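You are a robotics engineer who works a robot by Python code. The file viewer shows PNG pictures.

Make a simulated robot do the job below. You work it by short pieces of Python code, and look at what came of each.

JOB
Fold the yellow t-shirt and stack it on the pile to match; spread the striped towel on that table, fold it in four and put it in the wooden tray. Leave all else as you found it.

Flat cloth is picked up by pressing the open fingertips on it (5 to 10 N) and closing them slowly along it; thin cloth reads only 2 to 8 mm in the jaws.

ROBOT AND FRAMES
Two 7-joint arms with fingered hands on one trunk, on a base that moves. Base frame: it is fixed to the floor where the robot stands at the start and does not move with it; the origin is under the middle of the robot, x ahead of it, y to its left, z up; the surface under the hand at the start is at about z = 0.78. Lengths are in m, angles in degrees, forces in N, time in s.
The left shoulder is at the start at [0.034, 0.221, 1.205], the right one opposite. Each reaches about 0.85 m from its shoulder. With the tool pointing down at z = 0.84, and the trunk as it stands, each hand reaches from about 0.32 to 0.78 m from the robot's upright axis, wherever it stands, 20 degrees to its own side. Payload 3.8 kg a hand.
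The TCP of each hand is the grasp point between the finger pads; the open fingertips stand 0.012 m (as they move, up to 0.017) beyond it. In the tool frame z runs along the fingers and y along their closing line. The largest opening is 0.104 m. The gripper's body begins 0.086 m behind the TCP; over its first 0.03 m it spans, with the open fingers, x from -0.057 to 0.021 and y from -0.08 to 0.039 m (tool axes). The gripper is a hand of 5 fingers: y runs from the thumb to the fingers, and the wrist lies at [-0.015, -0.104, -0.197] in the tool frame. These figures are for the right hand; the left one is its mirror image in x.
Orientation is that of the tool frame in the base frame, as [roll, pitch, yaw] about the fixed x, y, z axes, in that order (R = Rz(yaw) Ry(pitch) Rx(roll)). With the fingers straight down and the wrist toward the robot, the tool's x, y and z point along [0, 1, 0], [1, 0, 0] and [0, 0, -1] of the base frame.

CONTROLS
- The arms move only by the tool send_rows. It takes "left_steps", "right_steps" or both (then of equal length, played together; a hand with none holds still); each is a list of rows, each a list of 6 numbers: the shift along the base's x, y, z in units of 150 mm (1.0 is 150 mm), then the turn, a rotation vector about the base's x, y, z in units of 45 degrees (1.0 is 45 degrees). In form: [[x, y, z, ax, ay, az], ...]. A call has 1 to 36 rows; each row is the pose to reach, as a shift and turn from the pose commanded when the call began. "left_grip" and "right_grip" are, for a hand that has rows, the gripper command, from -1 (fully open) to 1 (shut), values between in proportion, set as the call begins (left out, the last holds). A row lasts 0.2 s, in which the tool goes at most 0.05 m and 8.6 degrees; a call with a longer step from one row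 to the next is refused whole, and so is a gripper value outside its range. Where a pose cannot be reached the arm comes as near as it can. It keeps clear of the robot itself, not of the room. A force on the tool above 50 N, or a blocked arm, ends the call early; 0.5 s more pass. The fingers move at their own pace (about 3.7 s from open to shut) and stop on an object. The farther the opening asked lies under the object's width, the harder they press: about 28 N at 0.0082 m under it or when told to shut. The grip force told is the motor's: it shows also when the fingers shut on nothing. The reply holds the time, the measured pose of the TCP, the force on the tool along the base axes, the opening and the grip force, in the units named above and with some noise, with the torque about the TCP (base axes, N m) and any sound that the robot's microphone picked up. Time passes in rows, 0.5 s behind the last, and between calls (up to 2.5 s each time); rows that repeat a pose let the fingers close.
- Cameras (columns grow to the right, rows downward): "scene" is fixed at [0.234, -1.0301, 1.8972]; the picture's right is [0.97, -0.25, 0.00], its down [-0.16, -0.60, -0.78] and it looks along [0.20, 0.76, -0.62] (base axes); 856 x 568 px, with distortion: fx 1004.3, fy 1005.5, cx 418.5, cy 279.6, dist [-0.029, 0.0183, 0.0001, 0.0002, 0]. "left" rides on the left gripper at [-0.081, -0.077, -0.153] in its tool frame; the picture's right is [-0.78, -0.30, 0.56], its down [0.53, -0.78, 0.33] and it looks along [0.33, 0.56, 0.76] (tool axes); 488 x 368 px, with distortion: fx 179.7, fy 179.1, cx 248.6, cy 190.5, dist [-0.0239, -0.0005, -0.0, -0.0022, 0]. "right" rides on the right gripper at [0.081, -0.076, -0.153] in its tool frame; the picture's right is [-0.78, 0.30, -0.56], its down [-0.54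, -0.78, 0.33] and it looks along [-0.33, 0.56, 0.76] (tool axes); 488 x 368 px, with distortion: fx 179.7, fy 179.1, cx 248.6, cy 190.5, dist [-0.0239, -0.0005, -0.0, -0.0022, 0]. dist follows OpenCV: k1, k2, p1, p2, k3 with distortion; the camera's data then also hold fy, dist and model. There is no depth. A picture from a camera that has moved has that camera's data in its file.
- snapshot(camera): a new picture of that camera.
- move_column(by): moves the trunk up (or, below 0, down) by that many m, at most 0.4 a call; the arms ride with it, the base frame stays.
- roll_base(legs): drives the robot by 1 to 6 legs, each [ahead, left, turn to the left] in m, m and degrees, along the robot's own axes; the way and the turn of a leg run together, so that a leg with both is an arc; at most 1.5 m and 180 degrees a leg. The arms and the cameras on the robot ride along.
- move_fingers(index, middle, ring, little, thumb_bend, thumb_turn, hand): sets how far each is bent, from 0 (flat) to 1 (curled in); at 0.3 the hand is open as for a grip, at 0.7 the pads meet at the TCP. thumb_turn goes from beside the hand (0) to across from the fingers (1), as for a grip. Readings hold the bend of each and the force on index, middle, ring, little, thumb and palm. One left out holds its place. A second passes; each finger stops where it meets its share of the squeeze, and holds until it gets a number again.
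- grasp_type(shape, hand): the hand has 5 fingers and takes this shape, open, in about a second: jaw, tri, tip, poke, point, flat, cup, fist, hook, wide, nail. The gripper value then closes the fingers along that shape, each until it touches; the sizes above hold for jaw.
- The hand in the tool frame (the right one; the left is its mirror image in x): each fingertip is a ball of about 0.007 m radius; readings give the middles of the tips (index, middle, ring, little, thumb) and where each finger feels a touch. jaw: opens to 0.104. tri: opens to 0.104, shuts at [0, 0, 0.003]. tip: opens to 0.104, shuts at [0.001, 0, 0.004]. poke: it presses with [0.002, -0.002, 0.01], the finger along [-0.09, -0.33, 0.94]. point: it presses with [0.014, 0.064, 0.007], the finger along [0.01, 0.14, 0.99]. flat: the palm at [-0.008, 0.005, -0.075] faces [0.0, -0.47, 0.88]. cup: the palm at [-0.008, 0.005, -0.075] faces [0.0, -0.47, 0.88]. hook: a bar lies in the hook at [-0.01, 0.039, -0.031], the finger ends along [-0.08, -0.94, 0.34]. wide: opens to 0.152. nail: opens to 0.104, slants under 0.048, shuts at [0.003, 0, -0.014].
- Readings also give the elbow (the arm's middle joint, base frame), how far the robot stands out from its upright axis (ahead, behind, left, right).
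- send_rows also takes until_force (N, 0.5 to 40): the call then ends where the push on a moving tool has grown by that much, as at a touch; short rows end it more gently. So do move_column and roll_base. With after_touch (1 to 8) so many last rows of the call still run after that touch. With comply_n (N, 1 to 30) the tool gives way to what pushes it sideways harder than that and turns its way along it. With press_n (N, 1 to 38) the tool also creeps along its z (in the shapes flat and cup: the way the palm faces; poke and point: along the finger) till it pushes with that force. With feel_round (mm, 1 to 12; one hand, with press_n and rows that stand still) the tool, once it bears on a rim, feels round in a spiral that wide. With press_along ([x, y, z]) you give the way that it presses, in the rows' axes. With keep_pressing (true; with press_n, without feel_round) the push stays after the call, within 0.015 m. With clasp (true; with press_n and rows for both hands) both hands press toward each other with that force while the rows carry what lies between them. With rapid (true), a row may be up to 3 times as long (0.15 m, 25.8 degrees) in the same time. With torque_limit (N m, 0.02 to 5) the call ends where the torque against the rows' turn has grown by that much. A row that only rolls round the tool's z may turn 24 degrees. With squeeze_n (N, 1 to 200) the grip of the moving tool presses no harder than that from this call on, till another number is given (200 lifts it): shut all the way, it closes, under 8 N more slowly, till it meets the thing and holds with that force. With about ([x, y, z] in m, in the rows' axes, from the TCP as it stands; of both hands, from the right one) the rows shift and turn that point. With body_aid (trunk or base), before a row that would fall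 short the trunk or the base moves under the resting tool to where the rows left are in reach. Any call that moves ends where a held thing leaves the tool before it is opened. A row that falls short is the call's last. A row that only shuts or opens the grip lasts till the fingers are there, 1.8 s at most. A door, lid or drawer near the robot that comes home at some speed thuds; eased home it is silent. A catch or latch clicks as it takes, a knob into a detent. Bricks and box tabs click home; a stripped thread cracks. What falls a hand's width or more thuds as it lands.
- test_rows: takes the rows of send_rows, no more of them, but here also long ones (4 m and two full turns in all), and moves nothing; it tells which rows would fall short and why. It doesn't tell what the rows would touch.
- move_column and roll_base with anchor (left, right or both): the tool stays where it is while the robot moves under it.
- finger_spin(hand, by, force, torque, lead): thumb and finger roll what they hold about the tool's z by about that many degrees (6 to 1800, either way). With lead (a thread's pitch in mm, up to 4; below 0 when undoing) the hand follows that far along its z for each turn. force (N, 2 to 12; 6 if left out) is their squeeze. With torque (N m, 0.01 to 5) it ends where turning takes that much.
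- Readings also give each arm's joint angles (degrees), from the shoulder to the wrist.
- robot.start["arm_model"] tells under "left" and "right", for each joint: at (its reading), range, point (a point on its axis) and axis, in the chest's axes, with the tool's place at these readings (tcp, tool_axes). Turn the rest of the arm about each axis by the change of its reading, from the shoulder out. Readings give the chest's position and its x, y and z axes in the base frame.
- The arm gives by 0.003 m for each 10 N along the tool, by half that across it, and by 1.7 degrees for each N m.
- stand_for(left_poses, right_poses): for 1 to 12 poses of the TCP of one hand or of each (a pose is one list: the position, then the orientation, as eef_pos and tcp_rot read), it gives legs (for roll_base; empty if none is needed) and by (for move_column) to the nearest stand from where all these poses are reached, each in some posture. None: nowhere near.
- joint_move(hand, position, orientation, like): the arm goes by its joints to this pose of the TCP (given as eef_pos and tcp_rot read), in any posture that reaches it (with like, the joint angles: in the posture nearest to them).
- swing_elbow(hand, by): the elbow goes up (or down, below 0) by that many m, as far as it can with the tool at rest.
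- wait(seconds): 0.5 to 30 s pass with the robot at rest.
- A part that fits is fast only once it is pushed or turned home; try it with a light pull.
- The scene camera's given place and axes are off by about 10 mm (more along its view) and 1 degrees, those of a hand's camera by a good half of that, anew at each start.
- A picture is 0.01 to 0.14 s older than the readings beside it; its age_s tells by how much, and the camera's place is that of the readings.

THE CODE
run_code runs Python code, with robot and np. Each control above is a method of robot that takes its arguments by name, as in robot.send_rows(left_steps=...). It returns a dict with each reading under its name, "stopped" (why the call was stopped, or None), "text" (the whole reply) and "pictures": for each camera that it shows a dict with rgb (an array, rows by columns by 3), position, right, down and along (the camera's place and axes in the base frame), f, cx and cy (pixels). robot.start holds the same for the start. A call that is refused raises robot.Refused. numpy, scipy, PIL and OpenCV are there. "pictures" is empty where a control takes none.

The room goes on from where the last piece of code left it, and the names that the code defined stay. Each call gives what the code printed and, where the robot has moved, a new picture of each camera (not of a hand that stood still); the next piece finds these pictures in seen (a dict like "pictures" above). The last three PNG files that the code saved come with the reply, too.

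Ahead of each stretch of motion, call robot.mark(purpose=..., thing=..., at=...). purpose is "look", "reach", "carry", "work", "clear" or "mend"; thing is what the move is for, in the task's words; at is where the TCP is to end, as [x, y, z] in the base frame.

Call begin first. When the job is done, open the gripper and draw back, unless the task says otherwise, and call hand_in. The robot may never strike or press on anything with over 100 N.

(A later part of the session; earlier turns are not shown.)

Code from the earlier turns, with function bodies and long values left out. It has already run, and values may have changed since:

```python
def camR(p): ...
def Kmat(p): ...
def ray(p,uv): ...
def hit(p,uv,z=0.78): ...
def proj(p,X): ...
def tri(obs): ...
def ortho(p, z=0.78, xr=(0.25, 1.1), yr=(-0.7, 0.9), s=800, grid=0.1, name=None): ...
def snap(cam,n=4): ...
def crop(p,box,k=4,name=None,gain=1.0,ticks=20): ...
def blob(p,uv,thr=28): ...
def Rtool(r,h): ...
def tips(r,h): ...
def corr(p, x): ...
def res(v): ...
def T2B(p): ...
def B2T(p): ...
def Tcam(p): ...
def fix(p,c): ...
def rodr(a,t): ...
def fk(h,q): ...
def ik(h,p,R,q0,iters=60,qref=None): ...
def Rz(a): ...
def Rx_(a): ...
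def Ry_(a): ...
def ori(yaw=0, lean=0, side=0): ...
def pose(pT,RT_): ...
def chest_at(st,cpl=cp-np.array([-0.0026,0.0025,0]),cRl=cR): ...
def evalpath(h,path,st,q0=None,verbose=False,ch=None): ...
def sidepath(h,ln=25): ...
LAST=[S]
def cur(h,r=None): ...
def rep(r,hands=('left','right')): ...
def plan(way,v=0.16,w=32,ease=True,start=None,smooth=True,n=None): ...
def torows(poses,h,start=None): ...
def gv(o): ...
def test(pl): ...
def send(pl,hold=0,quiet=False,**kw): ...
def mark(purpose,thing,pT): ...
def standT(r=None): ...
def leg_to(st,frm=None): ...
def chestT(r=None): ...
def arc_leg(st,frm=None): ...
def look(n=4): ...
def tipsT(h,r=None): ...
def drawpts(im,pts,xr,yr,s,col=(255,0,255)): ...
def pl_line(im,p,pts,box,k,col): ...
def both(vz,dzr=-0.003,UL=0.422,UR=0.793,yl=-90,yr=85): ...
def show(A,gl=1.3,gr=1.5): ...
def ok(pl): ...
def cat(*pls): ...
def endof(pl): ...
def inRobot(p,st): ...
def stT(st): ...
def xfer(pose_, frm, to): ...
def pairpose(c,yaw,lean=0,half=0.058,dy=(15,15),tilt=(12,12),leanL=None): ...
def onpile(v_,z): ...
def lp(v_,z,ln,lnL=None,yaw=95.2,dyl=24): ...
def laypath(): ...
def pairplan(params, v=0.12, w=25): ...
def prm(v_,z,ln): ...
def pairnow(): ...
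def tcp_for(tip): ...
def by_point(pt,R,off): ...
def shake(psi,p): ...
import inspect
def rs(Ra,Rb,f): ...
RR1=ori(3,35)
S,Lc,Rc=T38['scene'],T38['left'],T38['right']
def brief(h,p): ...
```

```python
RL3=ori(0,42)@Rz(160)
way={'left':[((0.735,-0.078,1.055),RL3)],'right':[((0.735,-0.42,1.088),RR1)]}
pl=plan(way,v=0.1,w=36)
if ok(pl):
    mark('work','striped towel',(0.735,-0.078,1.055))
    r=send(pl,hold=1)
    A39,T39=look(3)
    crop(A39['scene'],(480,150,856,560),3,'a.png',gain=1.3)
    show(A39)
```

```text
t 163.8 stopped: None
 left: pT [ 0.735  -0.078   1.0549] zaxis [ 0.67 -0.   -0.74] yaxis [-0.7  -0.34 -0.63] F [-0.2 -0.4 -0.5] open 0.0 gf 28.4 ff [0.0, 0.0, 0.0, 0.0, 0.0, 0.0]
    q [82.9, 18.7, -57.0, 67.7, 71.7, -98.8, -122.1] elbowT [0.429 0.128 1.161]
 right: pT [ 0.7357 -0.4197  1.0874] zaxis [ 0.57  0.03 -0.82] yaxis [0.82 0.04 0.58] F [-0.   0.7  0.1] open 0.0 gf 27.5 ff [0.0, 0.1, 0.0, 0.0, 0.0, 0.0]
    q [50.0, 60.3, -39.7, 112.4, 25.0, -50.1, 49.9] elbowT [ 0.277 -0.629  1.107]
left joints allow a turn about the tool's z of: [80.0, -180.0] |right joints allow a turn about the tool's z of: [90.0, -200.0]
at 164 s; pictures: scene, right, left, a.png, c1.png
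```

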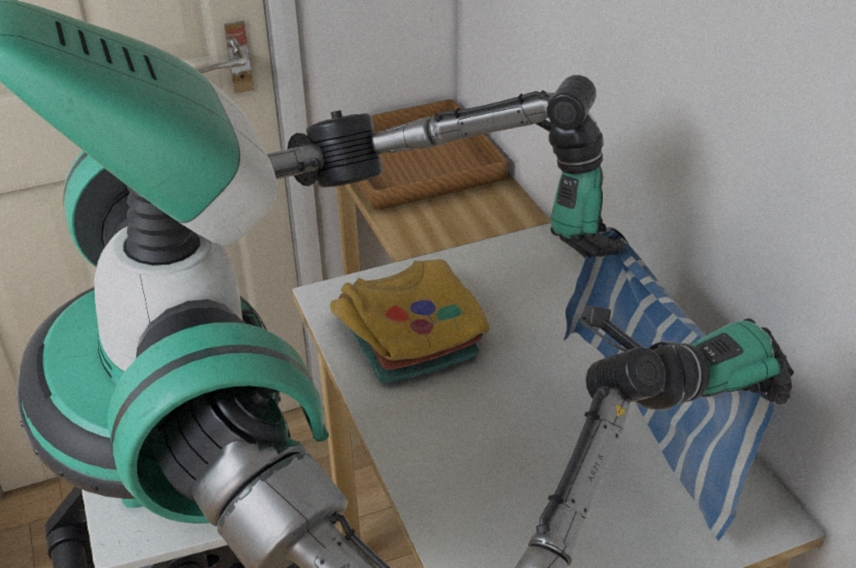

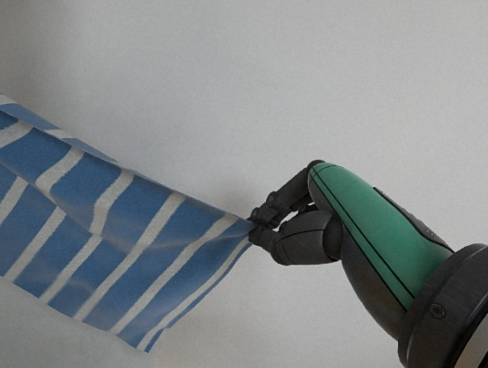

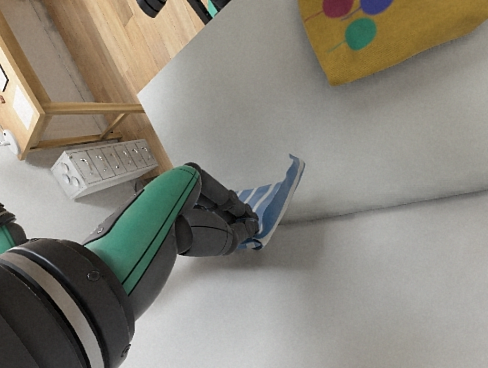

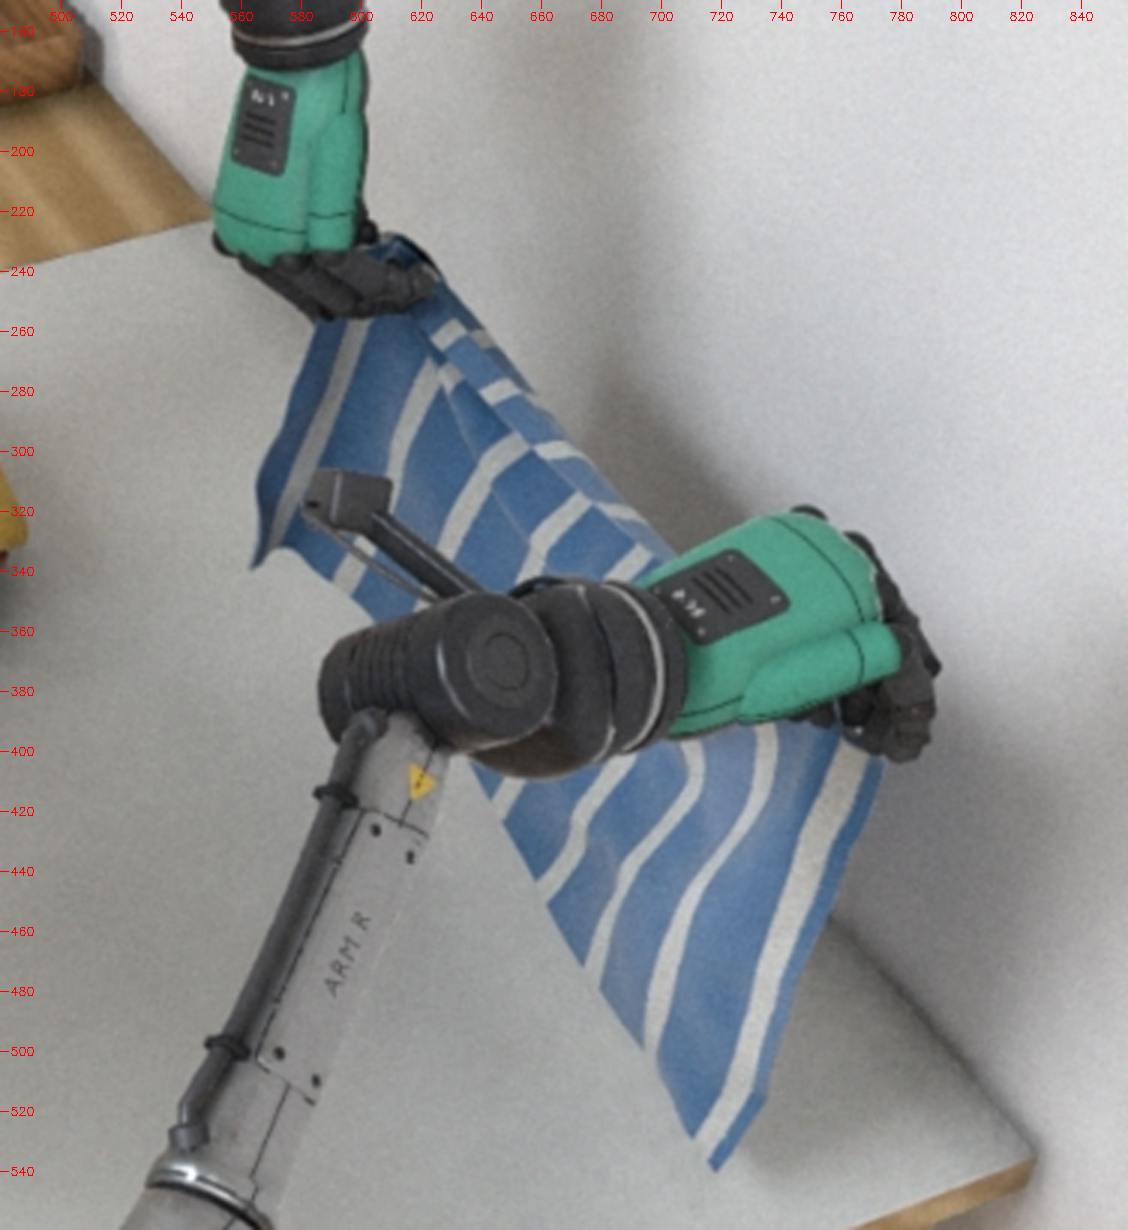

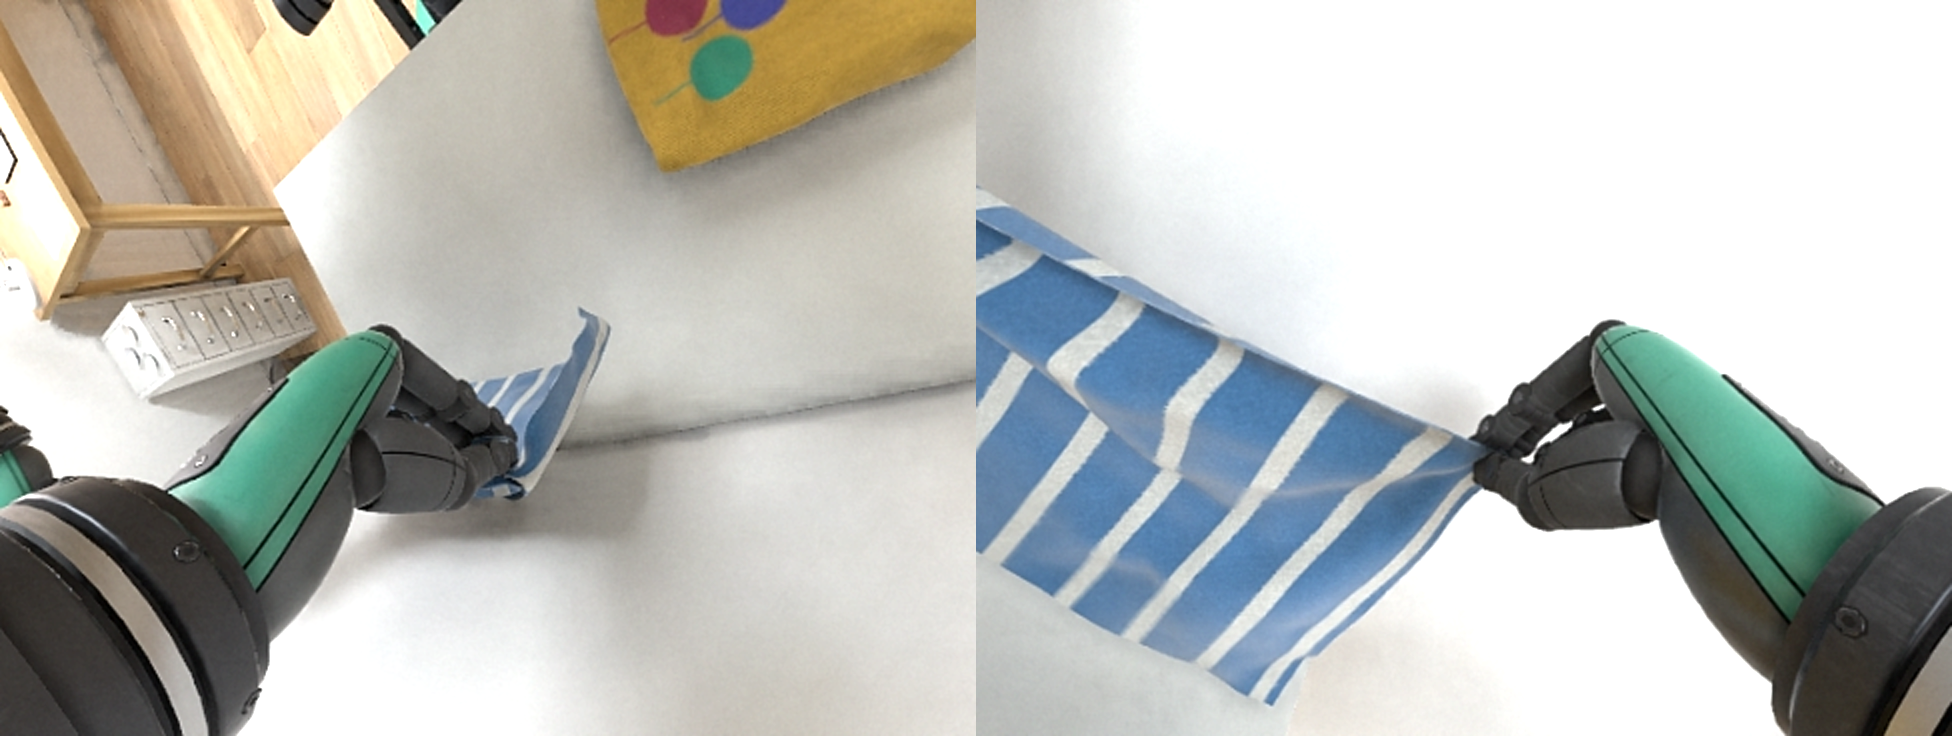

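```python
A40,T40=look(3)
crop(A40['scene'],(545,210,700,380),6,'a.png',gain=1.4,ticks=10)
crop(A40['left'],(210,140,330,270),8,'b.png',gain=1.1,ticks=10)
```

```text
at 164 s; pictures: a.png, b.png
```

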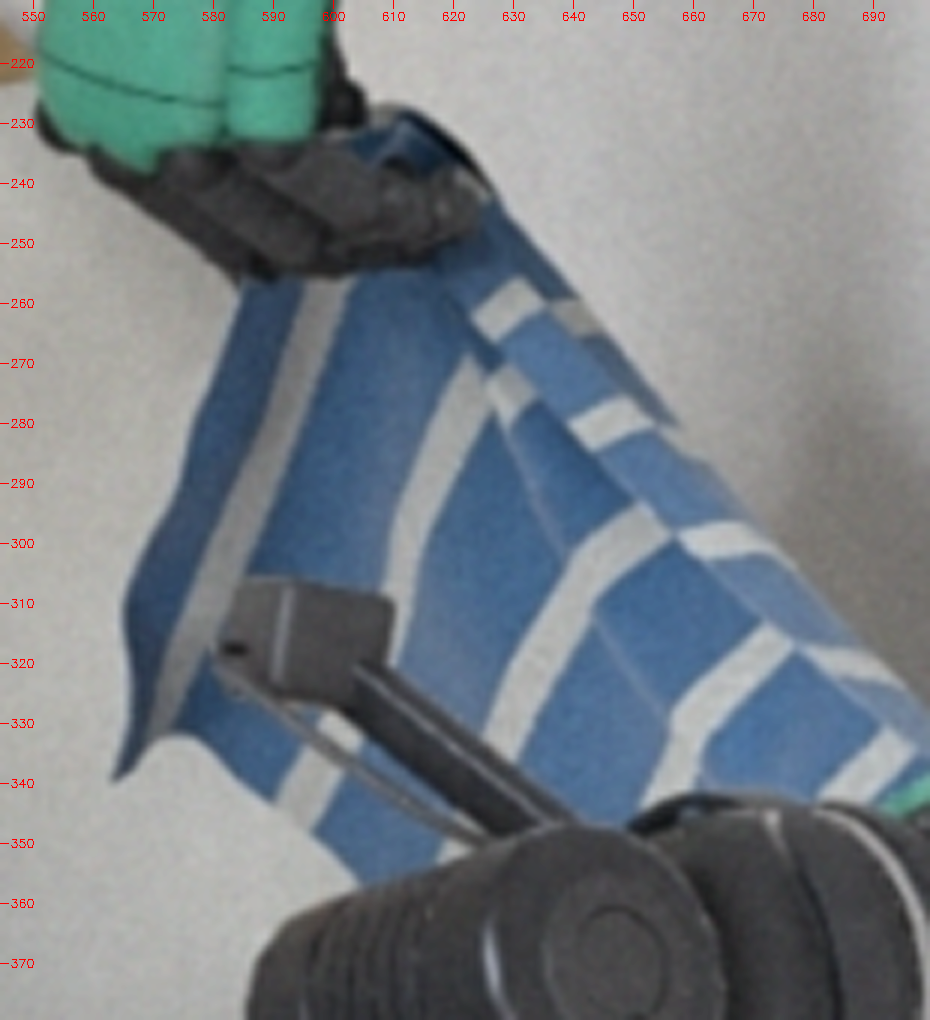

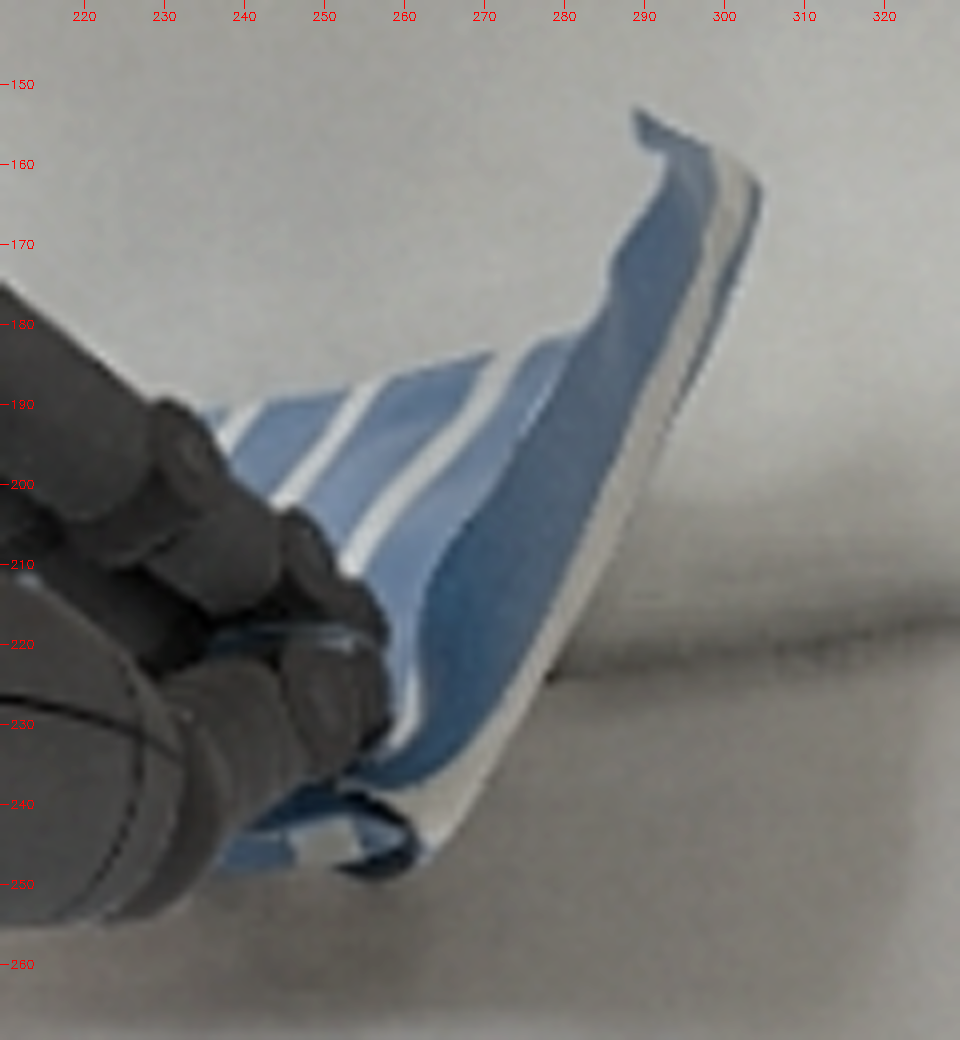

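```python
print(tri([(T40['scene'],(563,340)),(T40['left'],(289,153))]),tri([(T40['scene'],(570,332)),(T40['left'],(301,160))]))
way={'left':[((0.765,-0.048,1.025),RL3),((0.745,-0.066,0.975),RL3),((0.67,-0.08,0.93),ori(0,38)@Rz(160))],
     'right':[((0.765,-0.39,1.068),RR1),((0.742,-0.406,1.034),RR1),((0.662,-0.425,0.97),ori(3,33))]}
pl=plan(way,v=0.085,w=30)
print(len(pl['left']),np.round([np.linalg.norm(a[0]-b[0]) for a,b in zip(pl['left'],pl['right'])],3))
if ok(pl):
    mark('work','striped towel',(0.662,-0.425,0.97))
    r=send(pl)
    A41,T41=look(3)
    crop(A41['scene'],(440,200,820,568),3,'a.png',gain=1.3)
    show(A41)
```

```text
(array([ 0.6984, -0.0605,  0.8637]), array([0.0007, 0.0007])) (array([ 0.7189, -0.0451,  0.8602]), array([0.0009, 0.0009]))
15 [0.344 0.344 0.344 0.345 0.345 0.345 0.345 0.345 0.346 0.346 0.346 0.346 0.347 0.347 0.347]
t 167.6 stopped: None
 left: pT [ 0.6701 -0.08    0.9299] zaxis [ 0.62  0.   -0.79] yaxis [-0.74 -0.34 -0.58] F [-0.4 -1.8 -0.5] open 0.0 gf 28.3 ff [0.0, 0.0, 0.1, 0.0, 0.0, 0.1]
    q [67.6, 26.9, -60.9, 84.6, 69.7, -91.5, -114.6] elbowT [0.396 0.166 1.093]
 right: pT [ 0.6611 -0.4244  0.9699] zaxis [ 0.54  0.02 -0.84] yaxis [0.84 0.05 0.54] F [0.3 2.  0.3] open 0.0 gf 27.3 ff [0.0, 0.0, 0.0, 0.1, 0.0, 0.0]
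    q [25.8, 70.2, -37.7, 122.9, 3.1, -43.3, 71.0] elbowT [ 0.209 -0.654  1.104]
left joints allow a turn about the tool's z of: [130.0, -150.0] |right joints allow a turn about the tool's z of: [140.0, -30.0]
at 168 s; pictures: scene, right, left, a.png, c1.png
```

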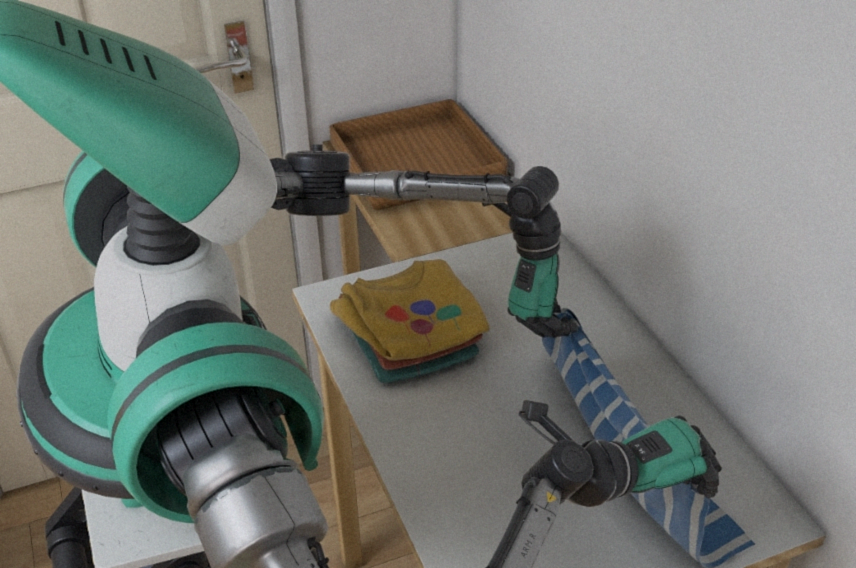

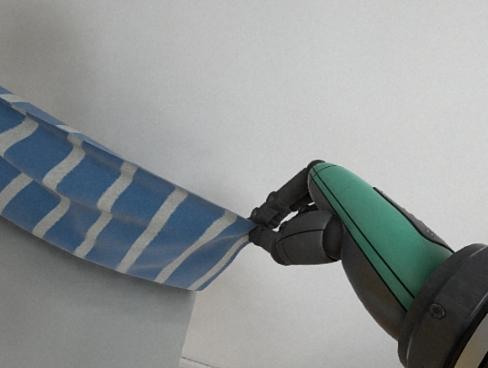

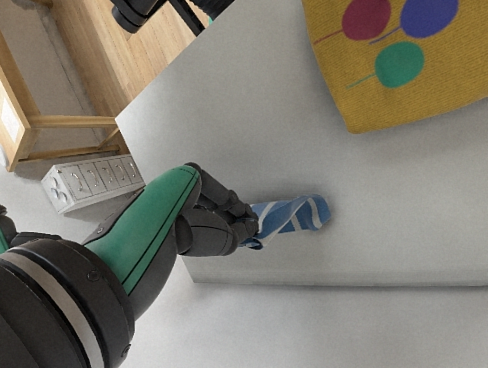

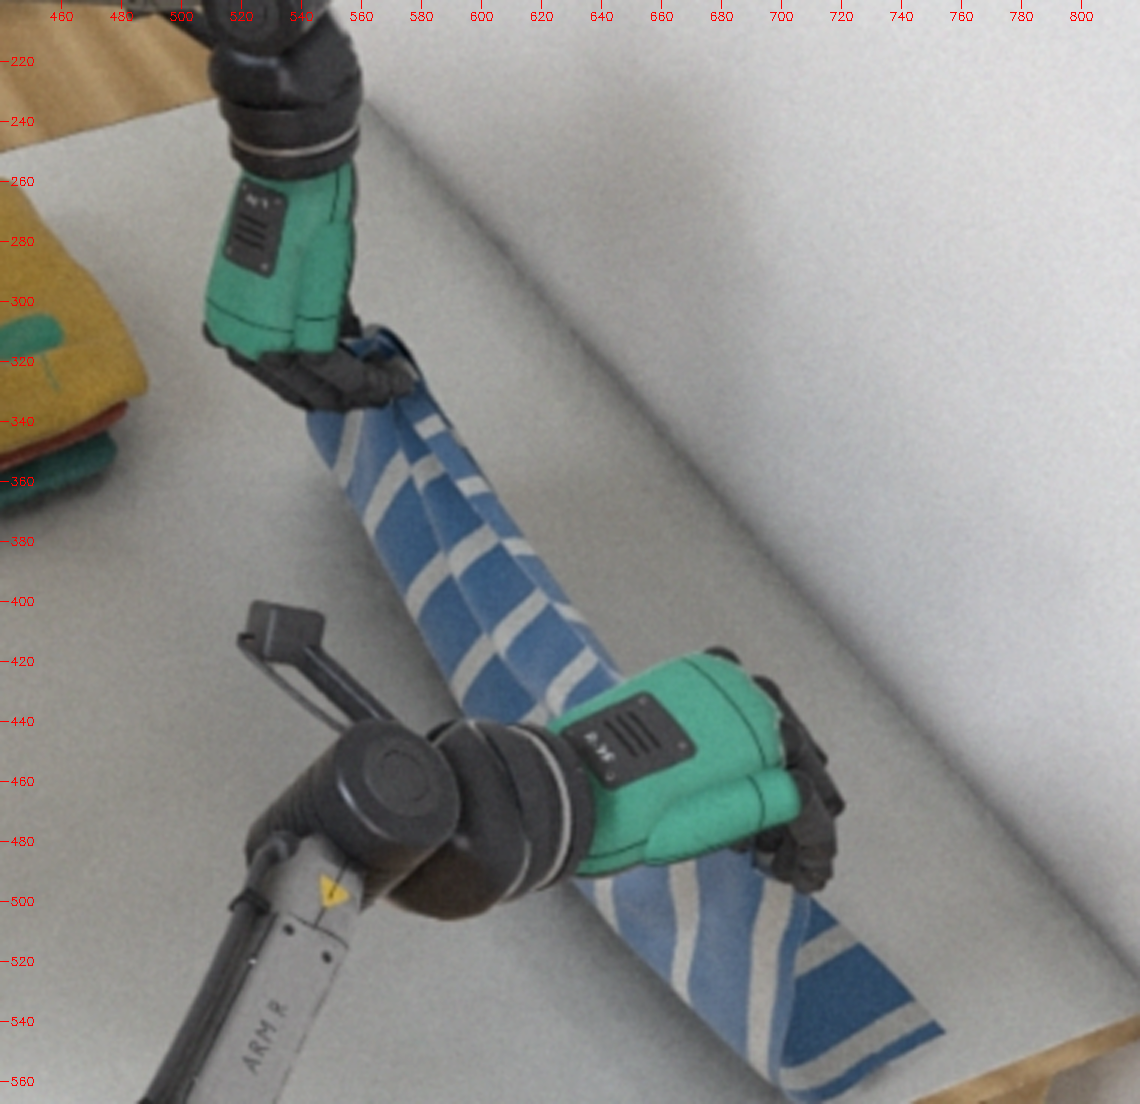

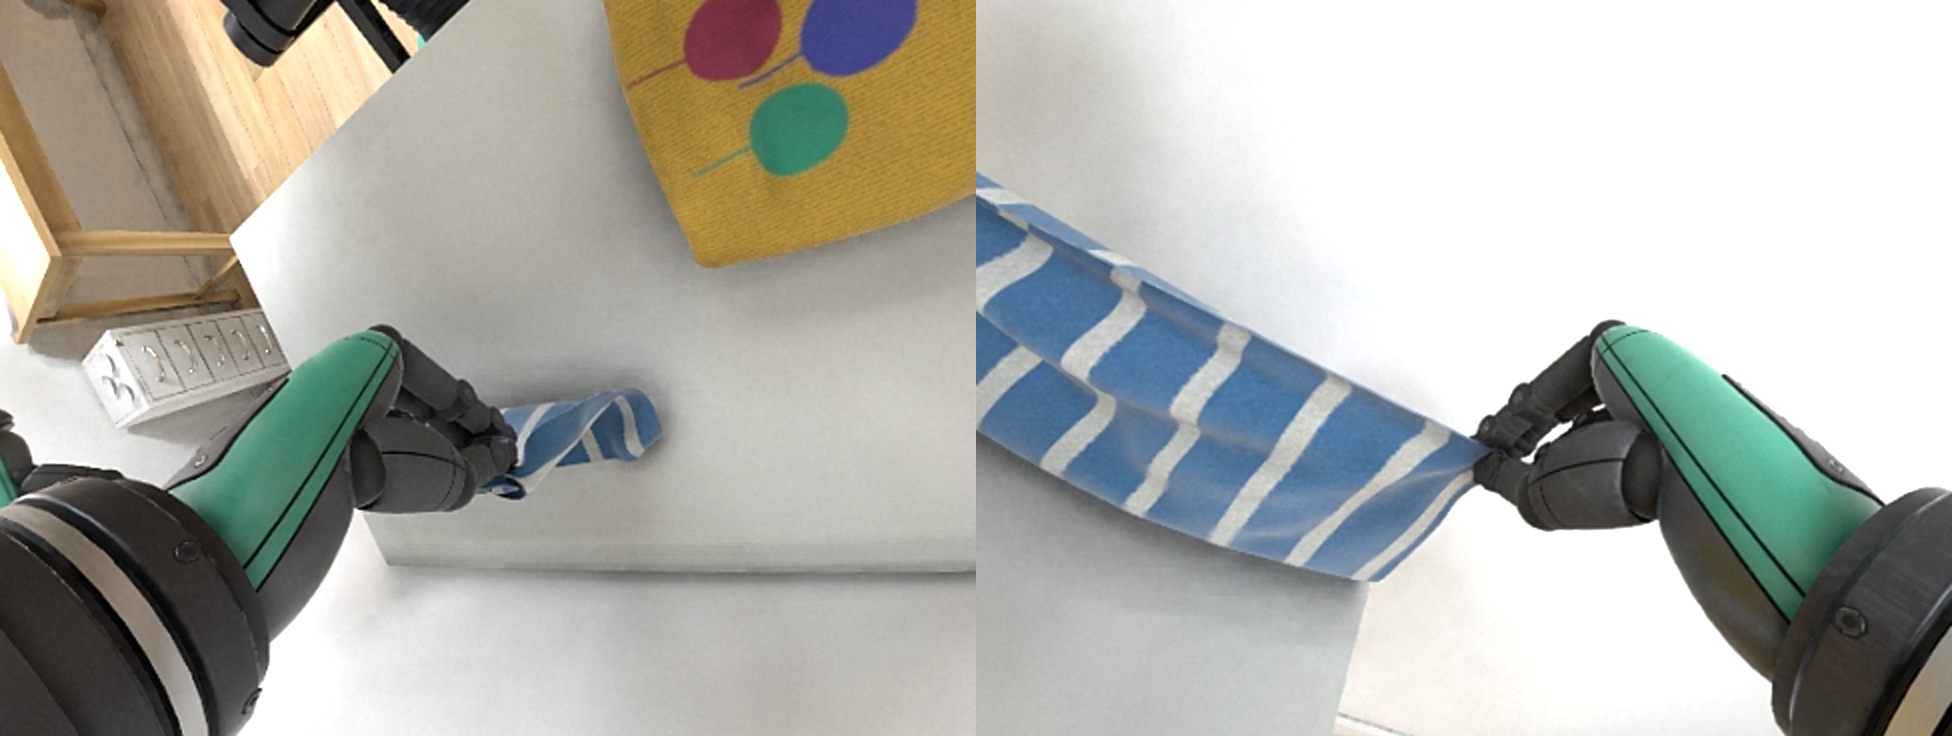

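```python
crop(A41['left'],(240,170,350,260),10,'b.png',gain=1.2,ticks=10)
print(hit(T41['scene'],(754.5,543.5),0.78),hit(T41['scene'],(709,498),0.78))
for uv in [(319,231),(330,218),(300,231),(278,234)]: print(hit(T41['left'],uv,0.782))
```

```text
[ 0.7924 -0.4387  0.78  ] [ 0.7806 -0.3507  0.78  ]
[ 0.7642 -0.046   0.782 ]
[ 0.7432 -0.0219  0.782 ]
[ 0.7594 -0.0788  0.782 ]
[ 0.7596 -0.1233  0.782 ]
at 168 s; pictures: b.png
```

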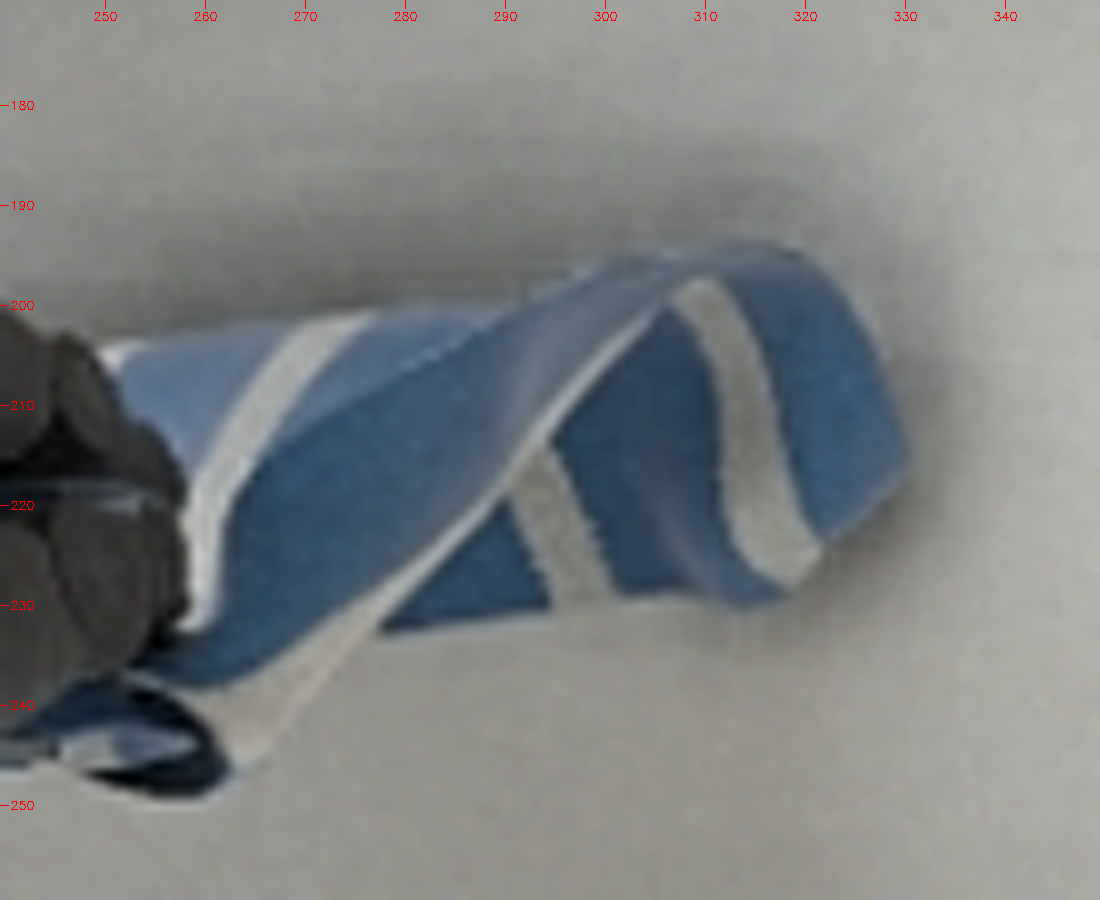

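```python
RL5=ori(0,25)@Rz(150);RR5=ori(3,25)
way={'left':[((0.57,-0.078,0.872),rs(cur('left')[1],RL5,.5)),((0.485,-0.075,0.832),RL5)],
     'right':[((0.55,-0.422,0.875),ori(3,29)),((0.455,-0.42,0.808),RR5)]}
pl=plan(way,v=0.085,w=30)
print(len(pl['left']),np.round([np.linalg.norm(a[0]-b[0]) for a,b in zip(pl['left'],pl['right'])],3))
if ok(pl):
    mark('work','striped towel',(0.455,-0.42,0.808))
    r=send(pl)
    A42,T42=look(3)
    crop(A42['scene'],(400,260,780,568),3,'a.png',gain=1.3)
    show(A42)
```

```text
18 [0.347 0.346 0.346 0.345 0.345 0.345 0.345 0.345 0.345 0.345 0.345 0.345 0.345 0.346 0.346 0.347 0.347 0.347]
t 172.3 stopped: None
 left: pT [ 0.4842 -0.0757  0.8324] zaxis [ 0.43 -0.   -0.9 ] yaxis [-0.78 -0.5  -0.37] F [-0.5 -3.1 -0.4] open 0.0 gf 28.0 ff [0.0, 0.1, 0.0, 0.0, 0.0, 0.0]
    q [45.2, 43.2, -61.5, 115.0, 70.4, -83.9, -93.2] elbowT [0.308 0.238 1.037]
 right: pT [ 0.4546 -0.4207  0.8085] zaxis [ 0.42  0.02 -0.91] yaxis [0.9  0.05 0.42] F [0.2 2.6 0.3] open 0.0 gf 28.0 ff [0.0, 0.1, 0.0, 0.1, 0.1, 0.0]
    q [-9.4, 83.5, -48.1, 134.3, -44.8, -52.7, 112.4] elbowT [ 0.153 -0.672  1.146]
left joints allow a turn about the tool's z of: [170.0, -150.0] |right joints allow a turn about the tool's z of: [140.0, -60.0]
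at 172 s; pictures: scene, right, left, a.png, c1.png
```

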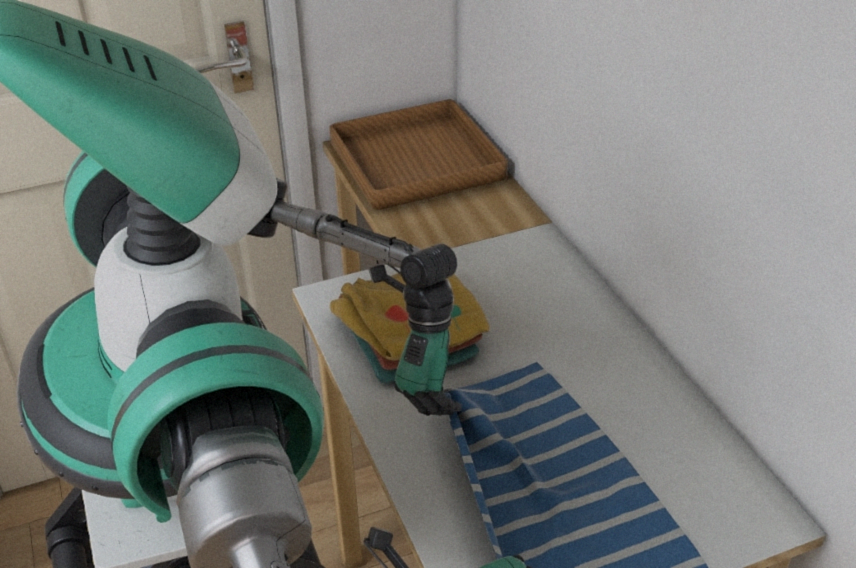

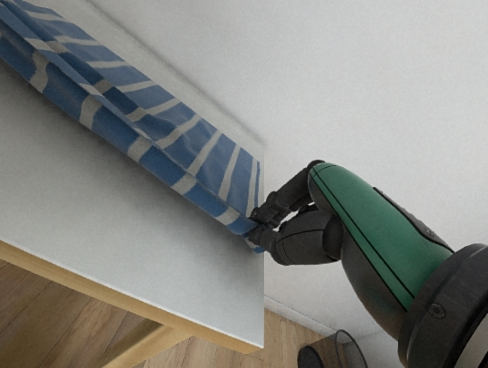

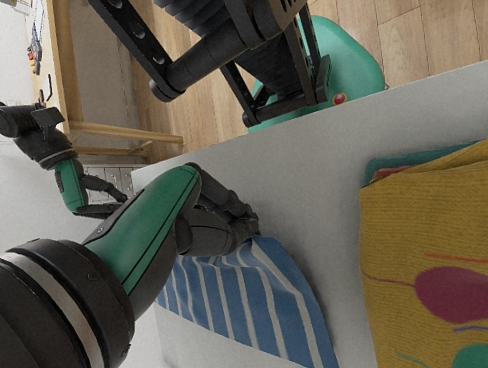

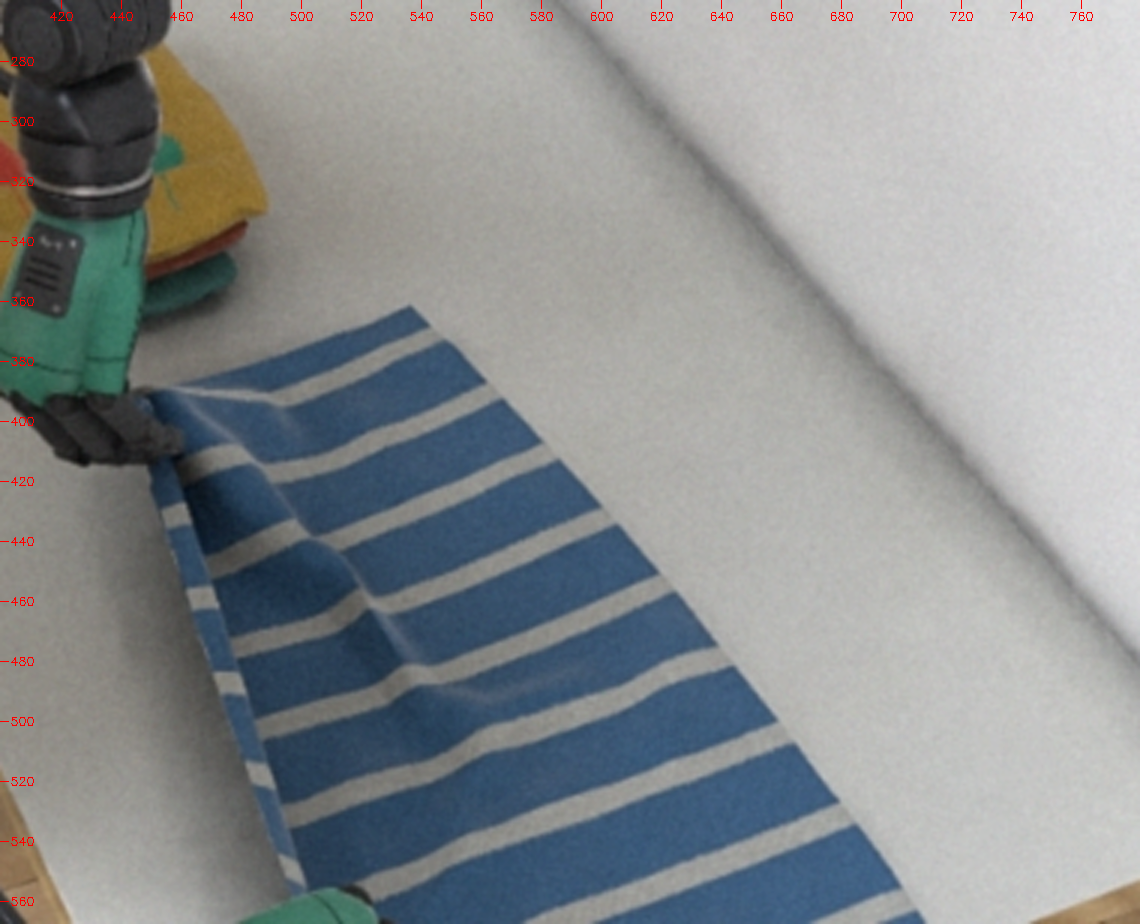

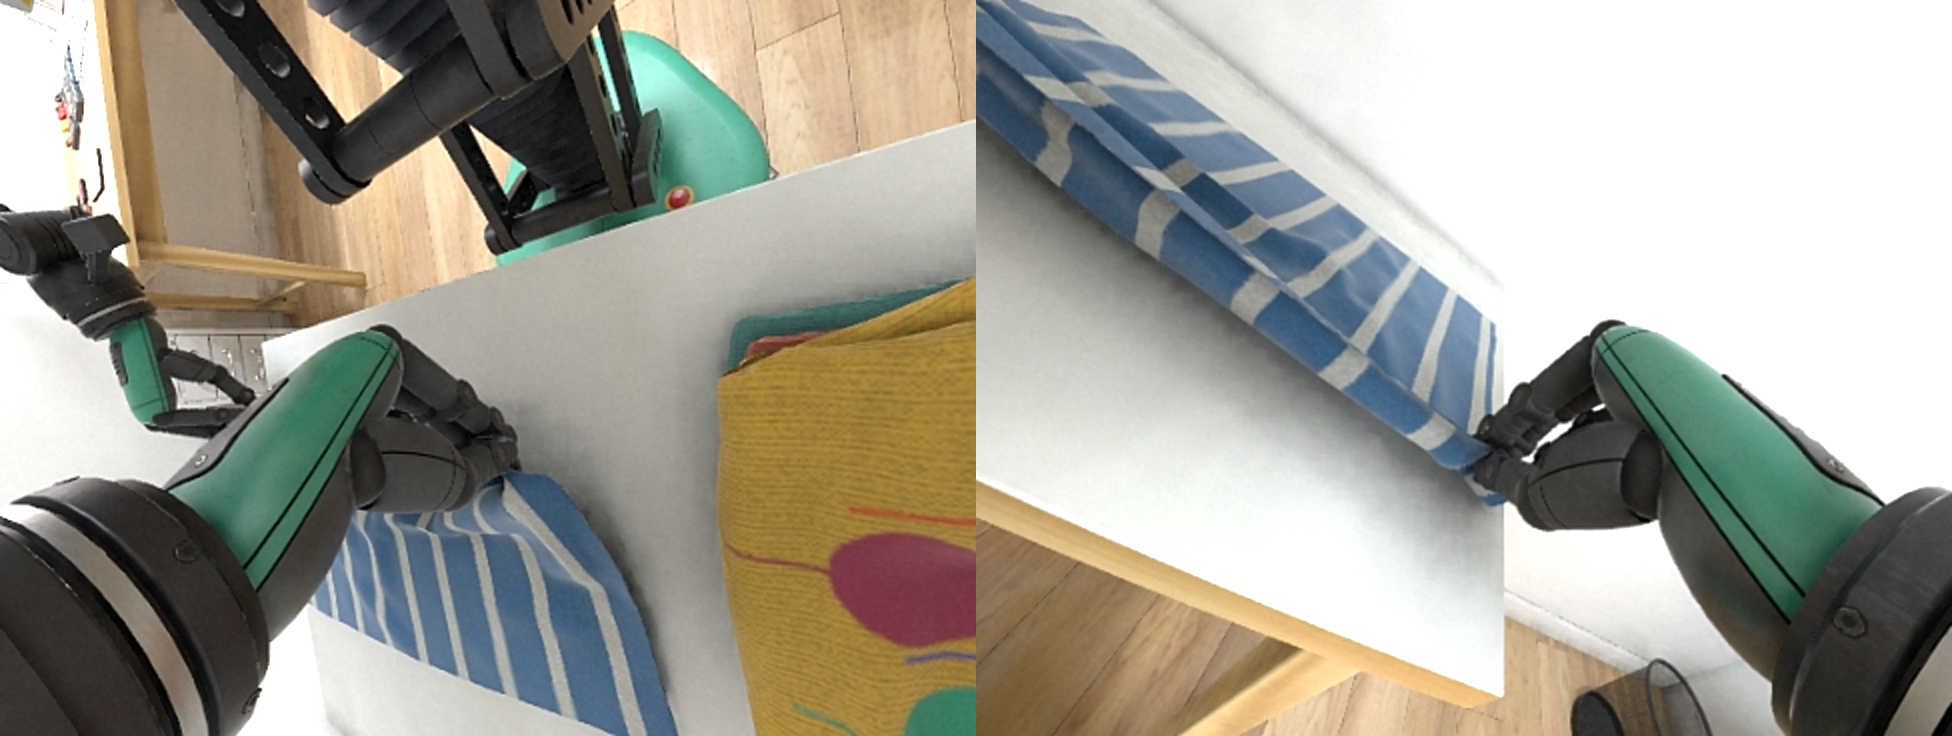

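```python
for n,uv in [('farleft',(536.5,361.5)),('S9',(546,371)),('S5',(622,454)),('S1',(701,559)),('S5near',(487,502)),('S4near',(494,532))]: print(n,hit(T42['scene'],uv,0.78))
print(np.round(tipsT('left'),3));print(np.round(tipsT('right'),3))
```

```text
farleft [ 0.6847 -0.0099  0.78  ]
S9 [ 0.6887 -0.0354  0.78  ]
S5 [ 0.7105 -0.2336  0.78  ]
S1 [ 0.7127 -0.4321  0.78  ]
S5near [ 0.4923 -0.2376  0.78  ]
S4near [ 0.4797 -0.2877  0.78  ]
[[ 0.478 -0.072  0.824]
 [ 0.492 -0.083  0.834]
 [ 0.497 -0.101  0.838]
 [ 0.497 -0.114  0.852]
 [ 0.484 -0.07   0.83 ]]
[[ 0.458 -0.413  0.807]
 [ 0.458 -0.431  0.805]
 [ 0.455 -0.448  0.808]
 [ 0.454 -0.464  0.821]
 [ 0.452 -0.422  0.805]]
at 172 s; pictures: none, as the robot has not moved
```

```python
pl1=plan({'left':[((0.447,-0.058,0.826),RL5)],'right':[((0.422,-0.424,0.808),RR5)]},n=8)
pl2=plan({'left':[((0.425,-0.05,0.86),rs(RL5,ori(-90,10),.15)),((0.43,-0.07,0.93),rs(RL5,ori(-90,10),.7))],
          'right':[((0.41,-0.424,0.85),ori(8,22)),((0.44,-0.41,0.93),ori(25,15))]},v=0.12,w=32,start=endof(pl1))
pl=cat(pl1,pl2)
if ok(pl):
    mark('clear','striped towel',(0.44,-0.41,0.93))
    r=send(pl,left_grip=gv(0.045),right_grip=gv(0.045))
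    A43,T43=look(3)
    crop(A43['scene'],(400,260,780,568),3,'a.png',gain=1.3)
    show(A43)
```

```text
NOT OK: right hand would fall short: row 11, 12, 13, 14, 15, 16, 17, 18 (row 11: joint 4 at its end (1 is at the shoulder); short by 0.01 m and 1.0 degrees; the last pose is in reach with the trunk moved by 0.05 m; with body_aid the robot looks for a place from which the rows are in reach)
left fingertips at the last pose, as now bent (base frame): [[0.428, -0.019, 0.924], [0.446, -0.012, 0.929], [0.463, -0.018, 0.933], [0.476, -0.022, 0.947], [0.431, -0.011, 0.927]]
right fingertips at the last pose, as now bent (base frame): [[0.489, -0.342, 0.927], [0.498, -0.357, 0.926], [0.504, -0.373, 0.93], [0.511, -0.386, 0.942], [0.487, -0.353, 0.927]]
at 172 s; pictures: scene
```

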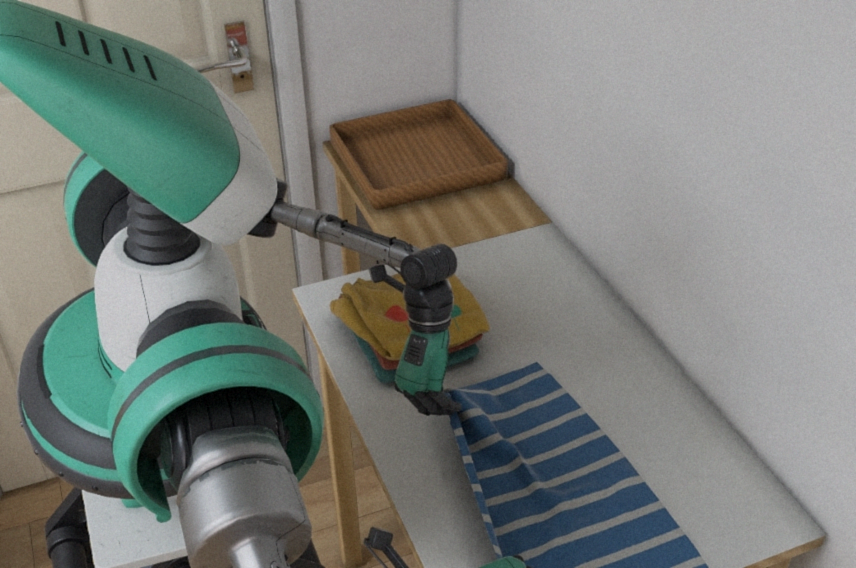

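```python
pl1=plan({'left':[((0.447,-0.058,0.826),RL5)],'right':[((0.422,-0.424,0.808),ori(6,18))]},n=8)
pl2=plan({'left':[((0.425,-0.05,0.86),rs(RL5,ori(-90,10),.15)),((0.43,-0.07,0.93),rs(RL5,ori(-90,10),.7))],
          'right':[((0.415,-0.428,0.85),ori(16,10)),((0.47,-0.42,0.93),ori(42,5))]},v=0.12,w=32,start=endof(pl1))
pl=cat(pl1,pl2)
if ok(pl):
    mark('clear','striped towel',(0.47,-0.42,0.93))
    r=send(pl,left_grip=gv(0.045),right_grip=gv(0.045))
    A43,T43=look(3)
    crop(A43['scene'],(400,260,780,568),3,'a.png',gain=1.3)
    show(A43)
```

```text
NOT OK: right hand would fall short: row 11, 12, 13, 14 (row 11: joint 4 at its end (1 is at the shoulder); short by 0.008 m and 2.0 degrees; another posture of the arm reaches the last pose; with body_aid the robot looks for a place from which the rows are in reach)
left fingertips at the last pose, as now bent (base frame): [[0.428, -0.019, 0.924], [0.446, -0.012, 0.929], [0.463, -0.018, 0.933], [0.476, -0.022, 0.947], [0.431, -0.011, 0.927]]
right fingertips at the last pose, as now bent (base frame): [[0.518, -0.349, 0.927], [0.53, -0.361, 0.926], [0.541, -0.374, 0.93], [0.553, -0.383, 0.942], [0.518, -0.361, 0.928]]
at 172 s; pictures: scene
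```

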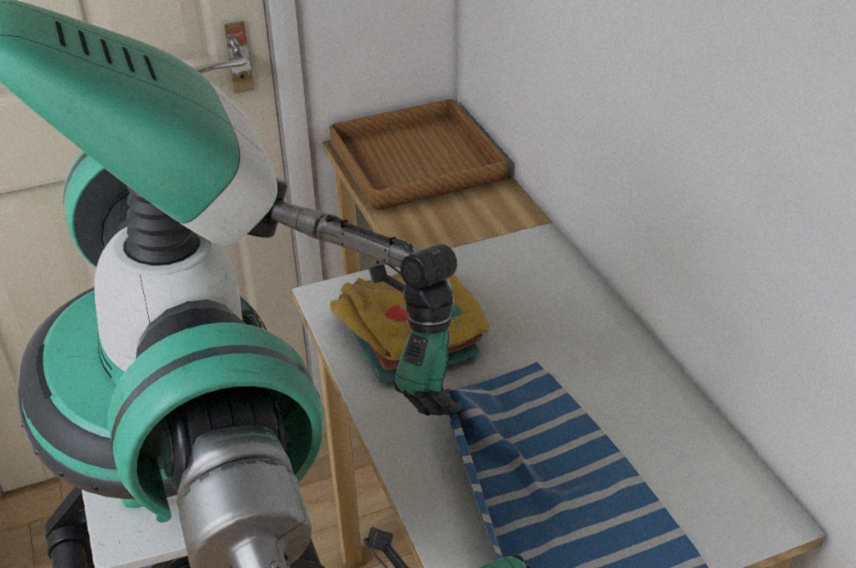

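```python
pl1=plan({'left':[((0.447,-0.058,0.826),RL5)],'right':[((0.425,-0.428,0.808),ori(12,18))]},n=8)
pl2=plan({'left':[((0.425,-0.05,0.86),rs(RL5,ori(-90,10),.2)),((0.43,-0.07,0.93),rs(RL5,ori(-90,10),.7))],
          'right':[((0.432,-0.45,0.852),ori(30,12)),((0.51,-0.44,0.93),ori(55,5))]},v=0.12,w=32,start=endof(pl1))
pl=cat(pl1,pl2)
if ok(pl):
    mark('clear','striped towel',(0.51,-0.44,0.93))
    r=send(pl,left_grip=gv(0.045),right_grip=gv(0.045))
    A43,T43=look(3)
    crop(A43['scene'],(400,260,780,568),3,'a.png',gain=1.3)
    show(A43)
```

```text
t 176.6 stopped: None
 left: pT [ 0.4305 -0.0691  0.9294] zaxis [ 0.11 -0.08 -0.99] yaxis [-0.3  -0.95  0.04] F [-0.7  0.2 -0.2] open 0.0456 gf 0.1 ff [0.0, 0.1, 0.0, 0.0, 0.0, 0.0]
    q [38.3, 59.7, -45.3, 129.6, 92.8, -70.2, -55.3] elbowT [0.257 0.299 1.078]
 right: pT [ 0.5104 -0.4412  0.9304] zaxis [ 0.05  0.07 -1.  ] yaxis [0.57 0.82 0.09] F [-0.1 -0.1  0.3] open 0.046 gf 0.1 ff [0.0, 0.1, 0.0, 0.0, 0.0, 0.0]
    q [34.2, 93.9, -46.5, 121.1, -68.0, 38.0, 137.8] elbowT [ 0.165 -0.677  1.214]
left joints allow a turn about the tool's z of: [170.0, -40.0] |right joints allow a turn about the tool's z of: [10.0, -330.0]
at 177 s; pictures: scene, right, left, a.png, c1.png
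```

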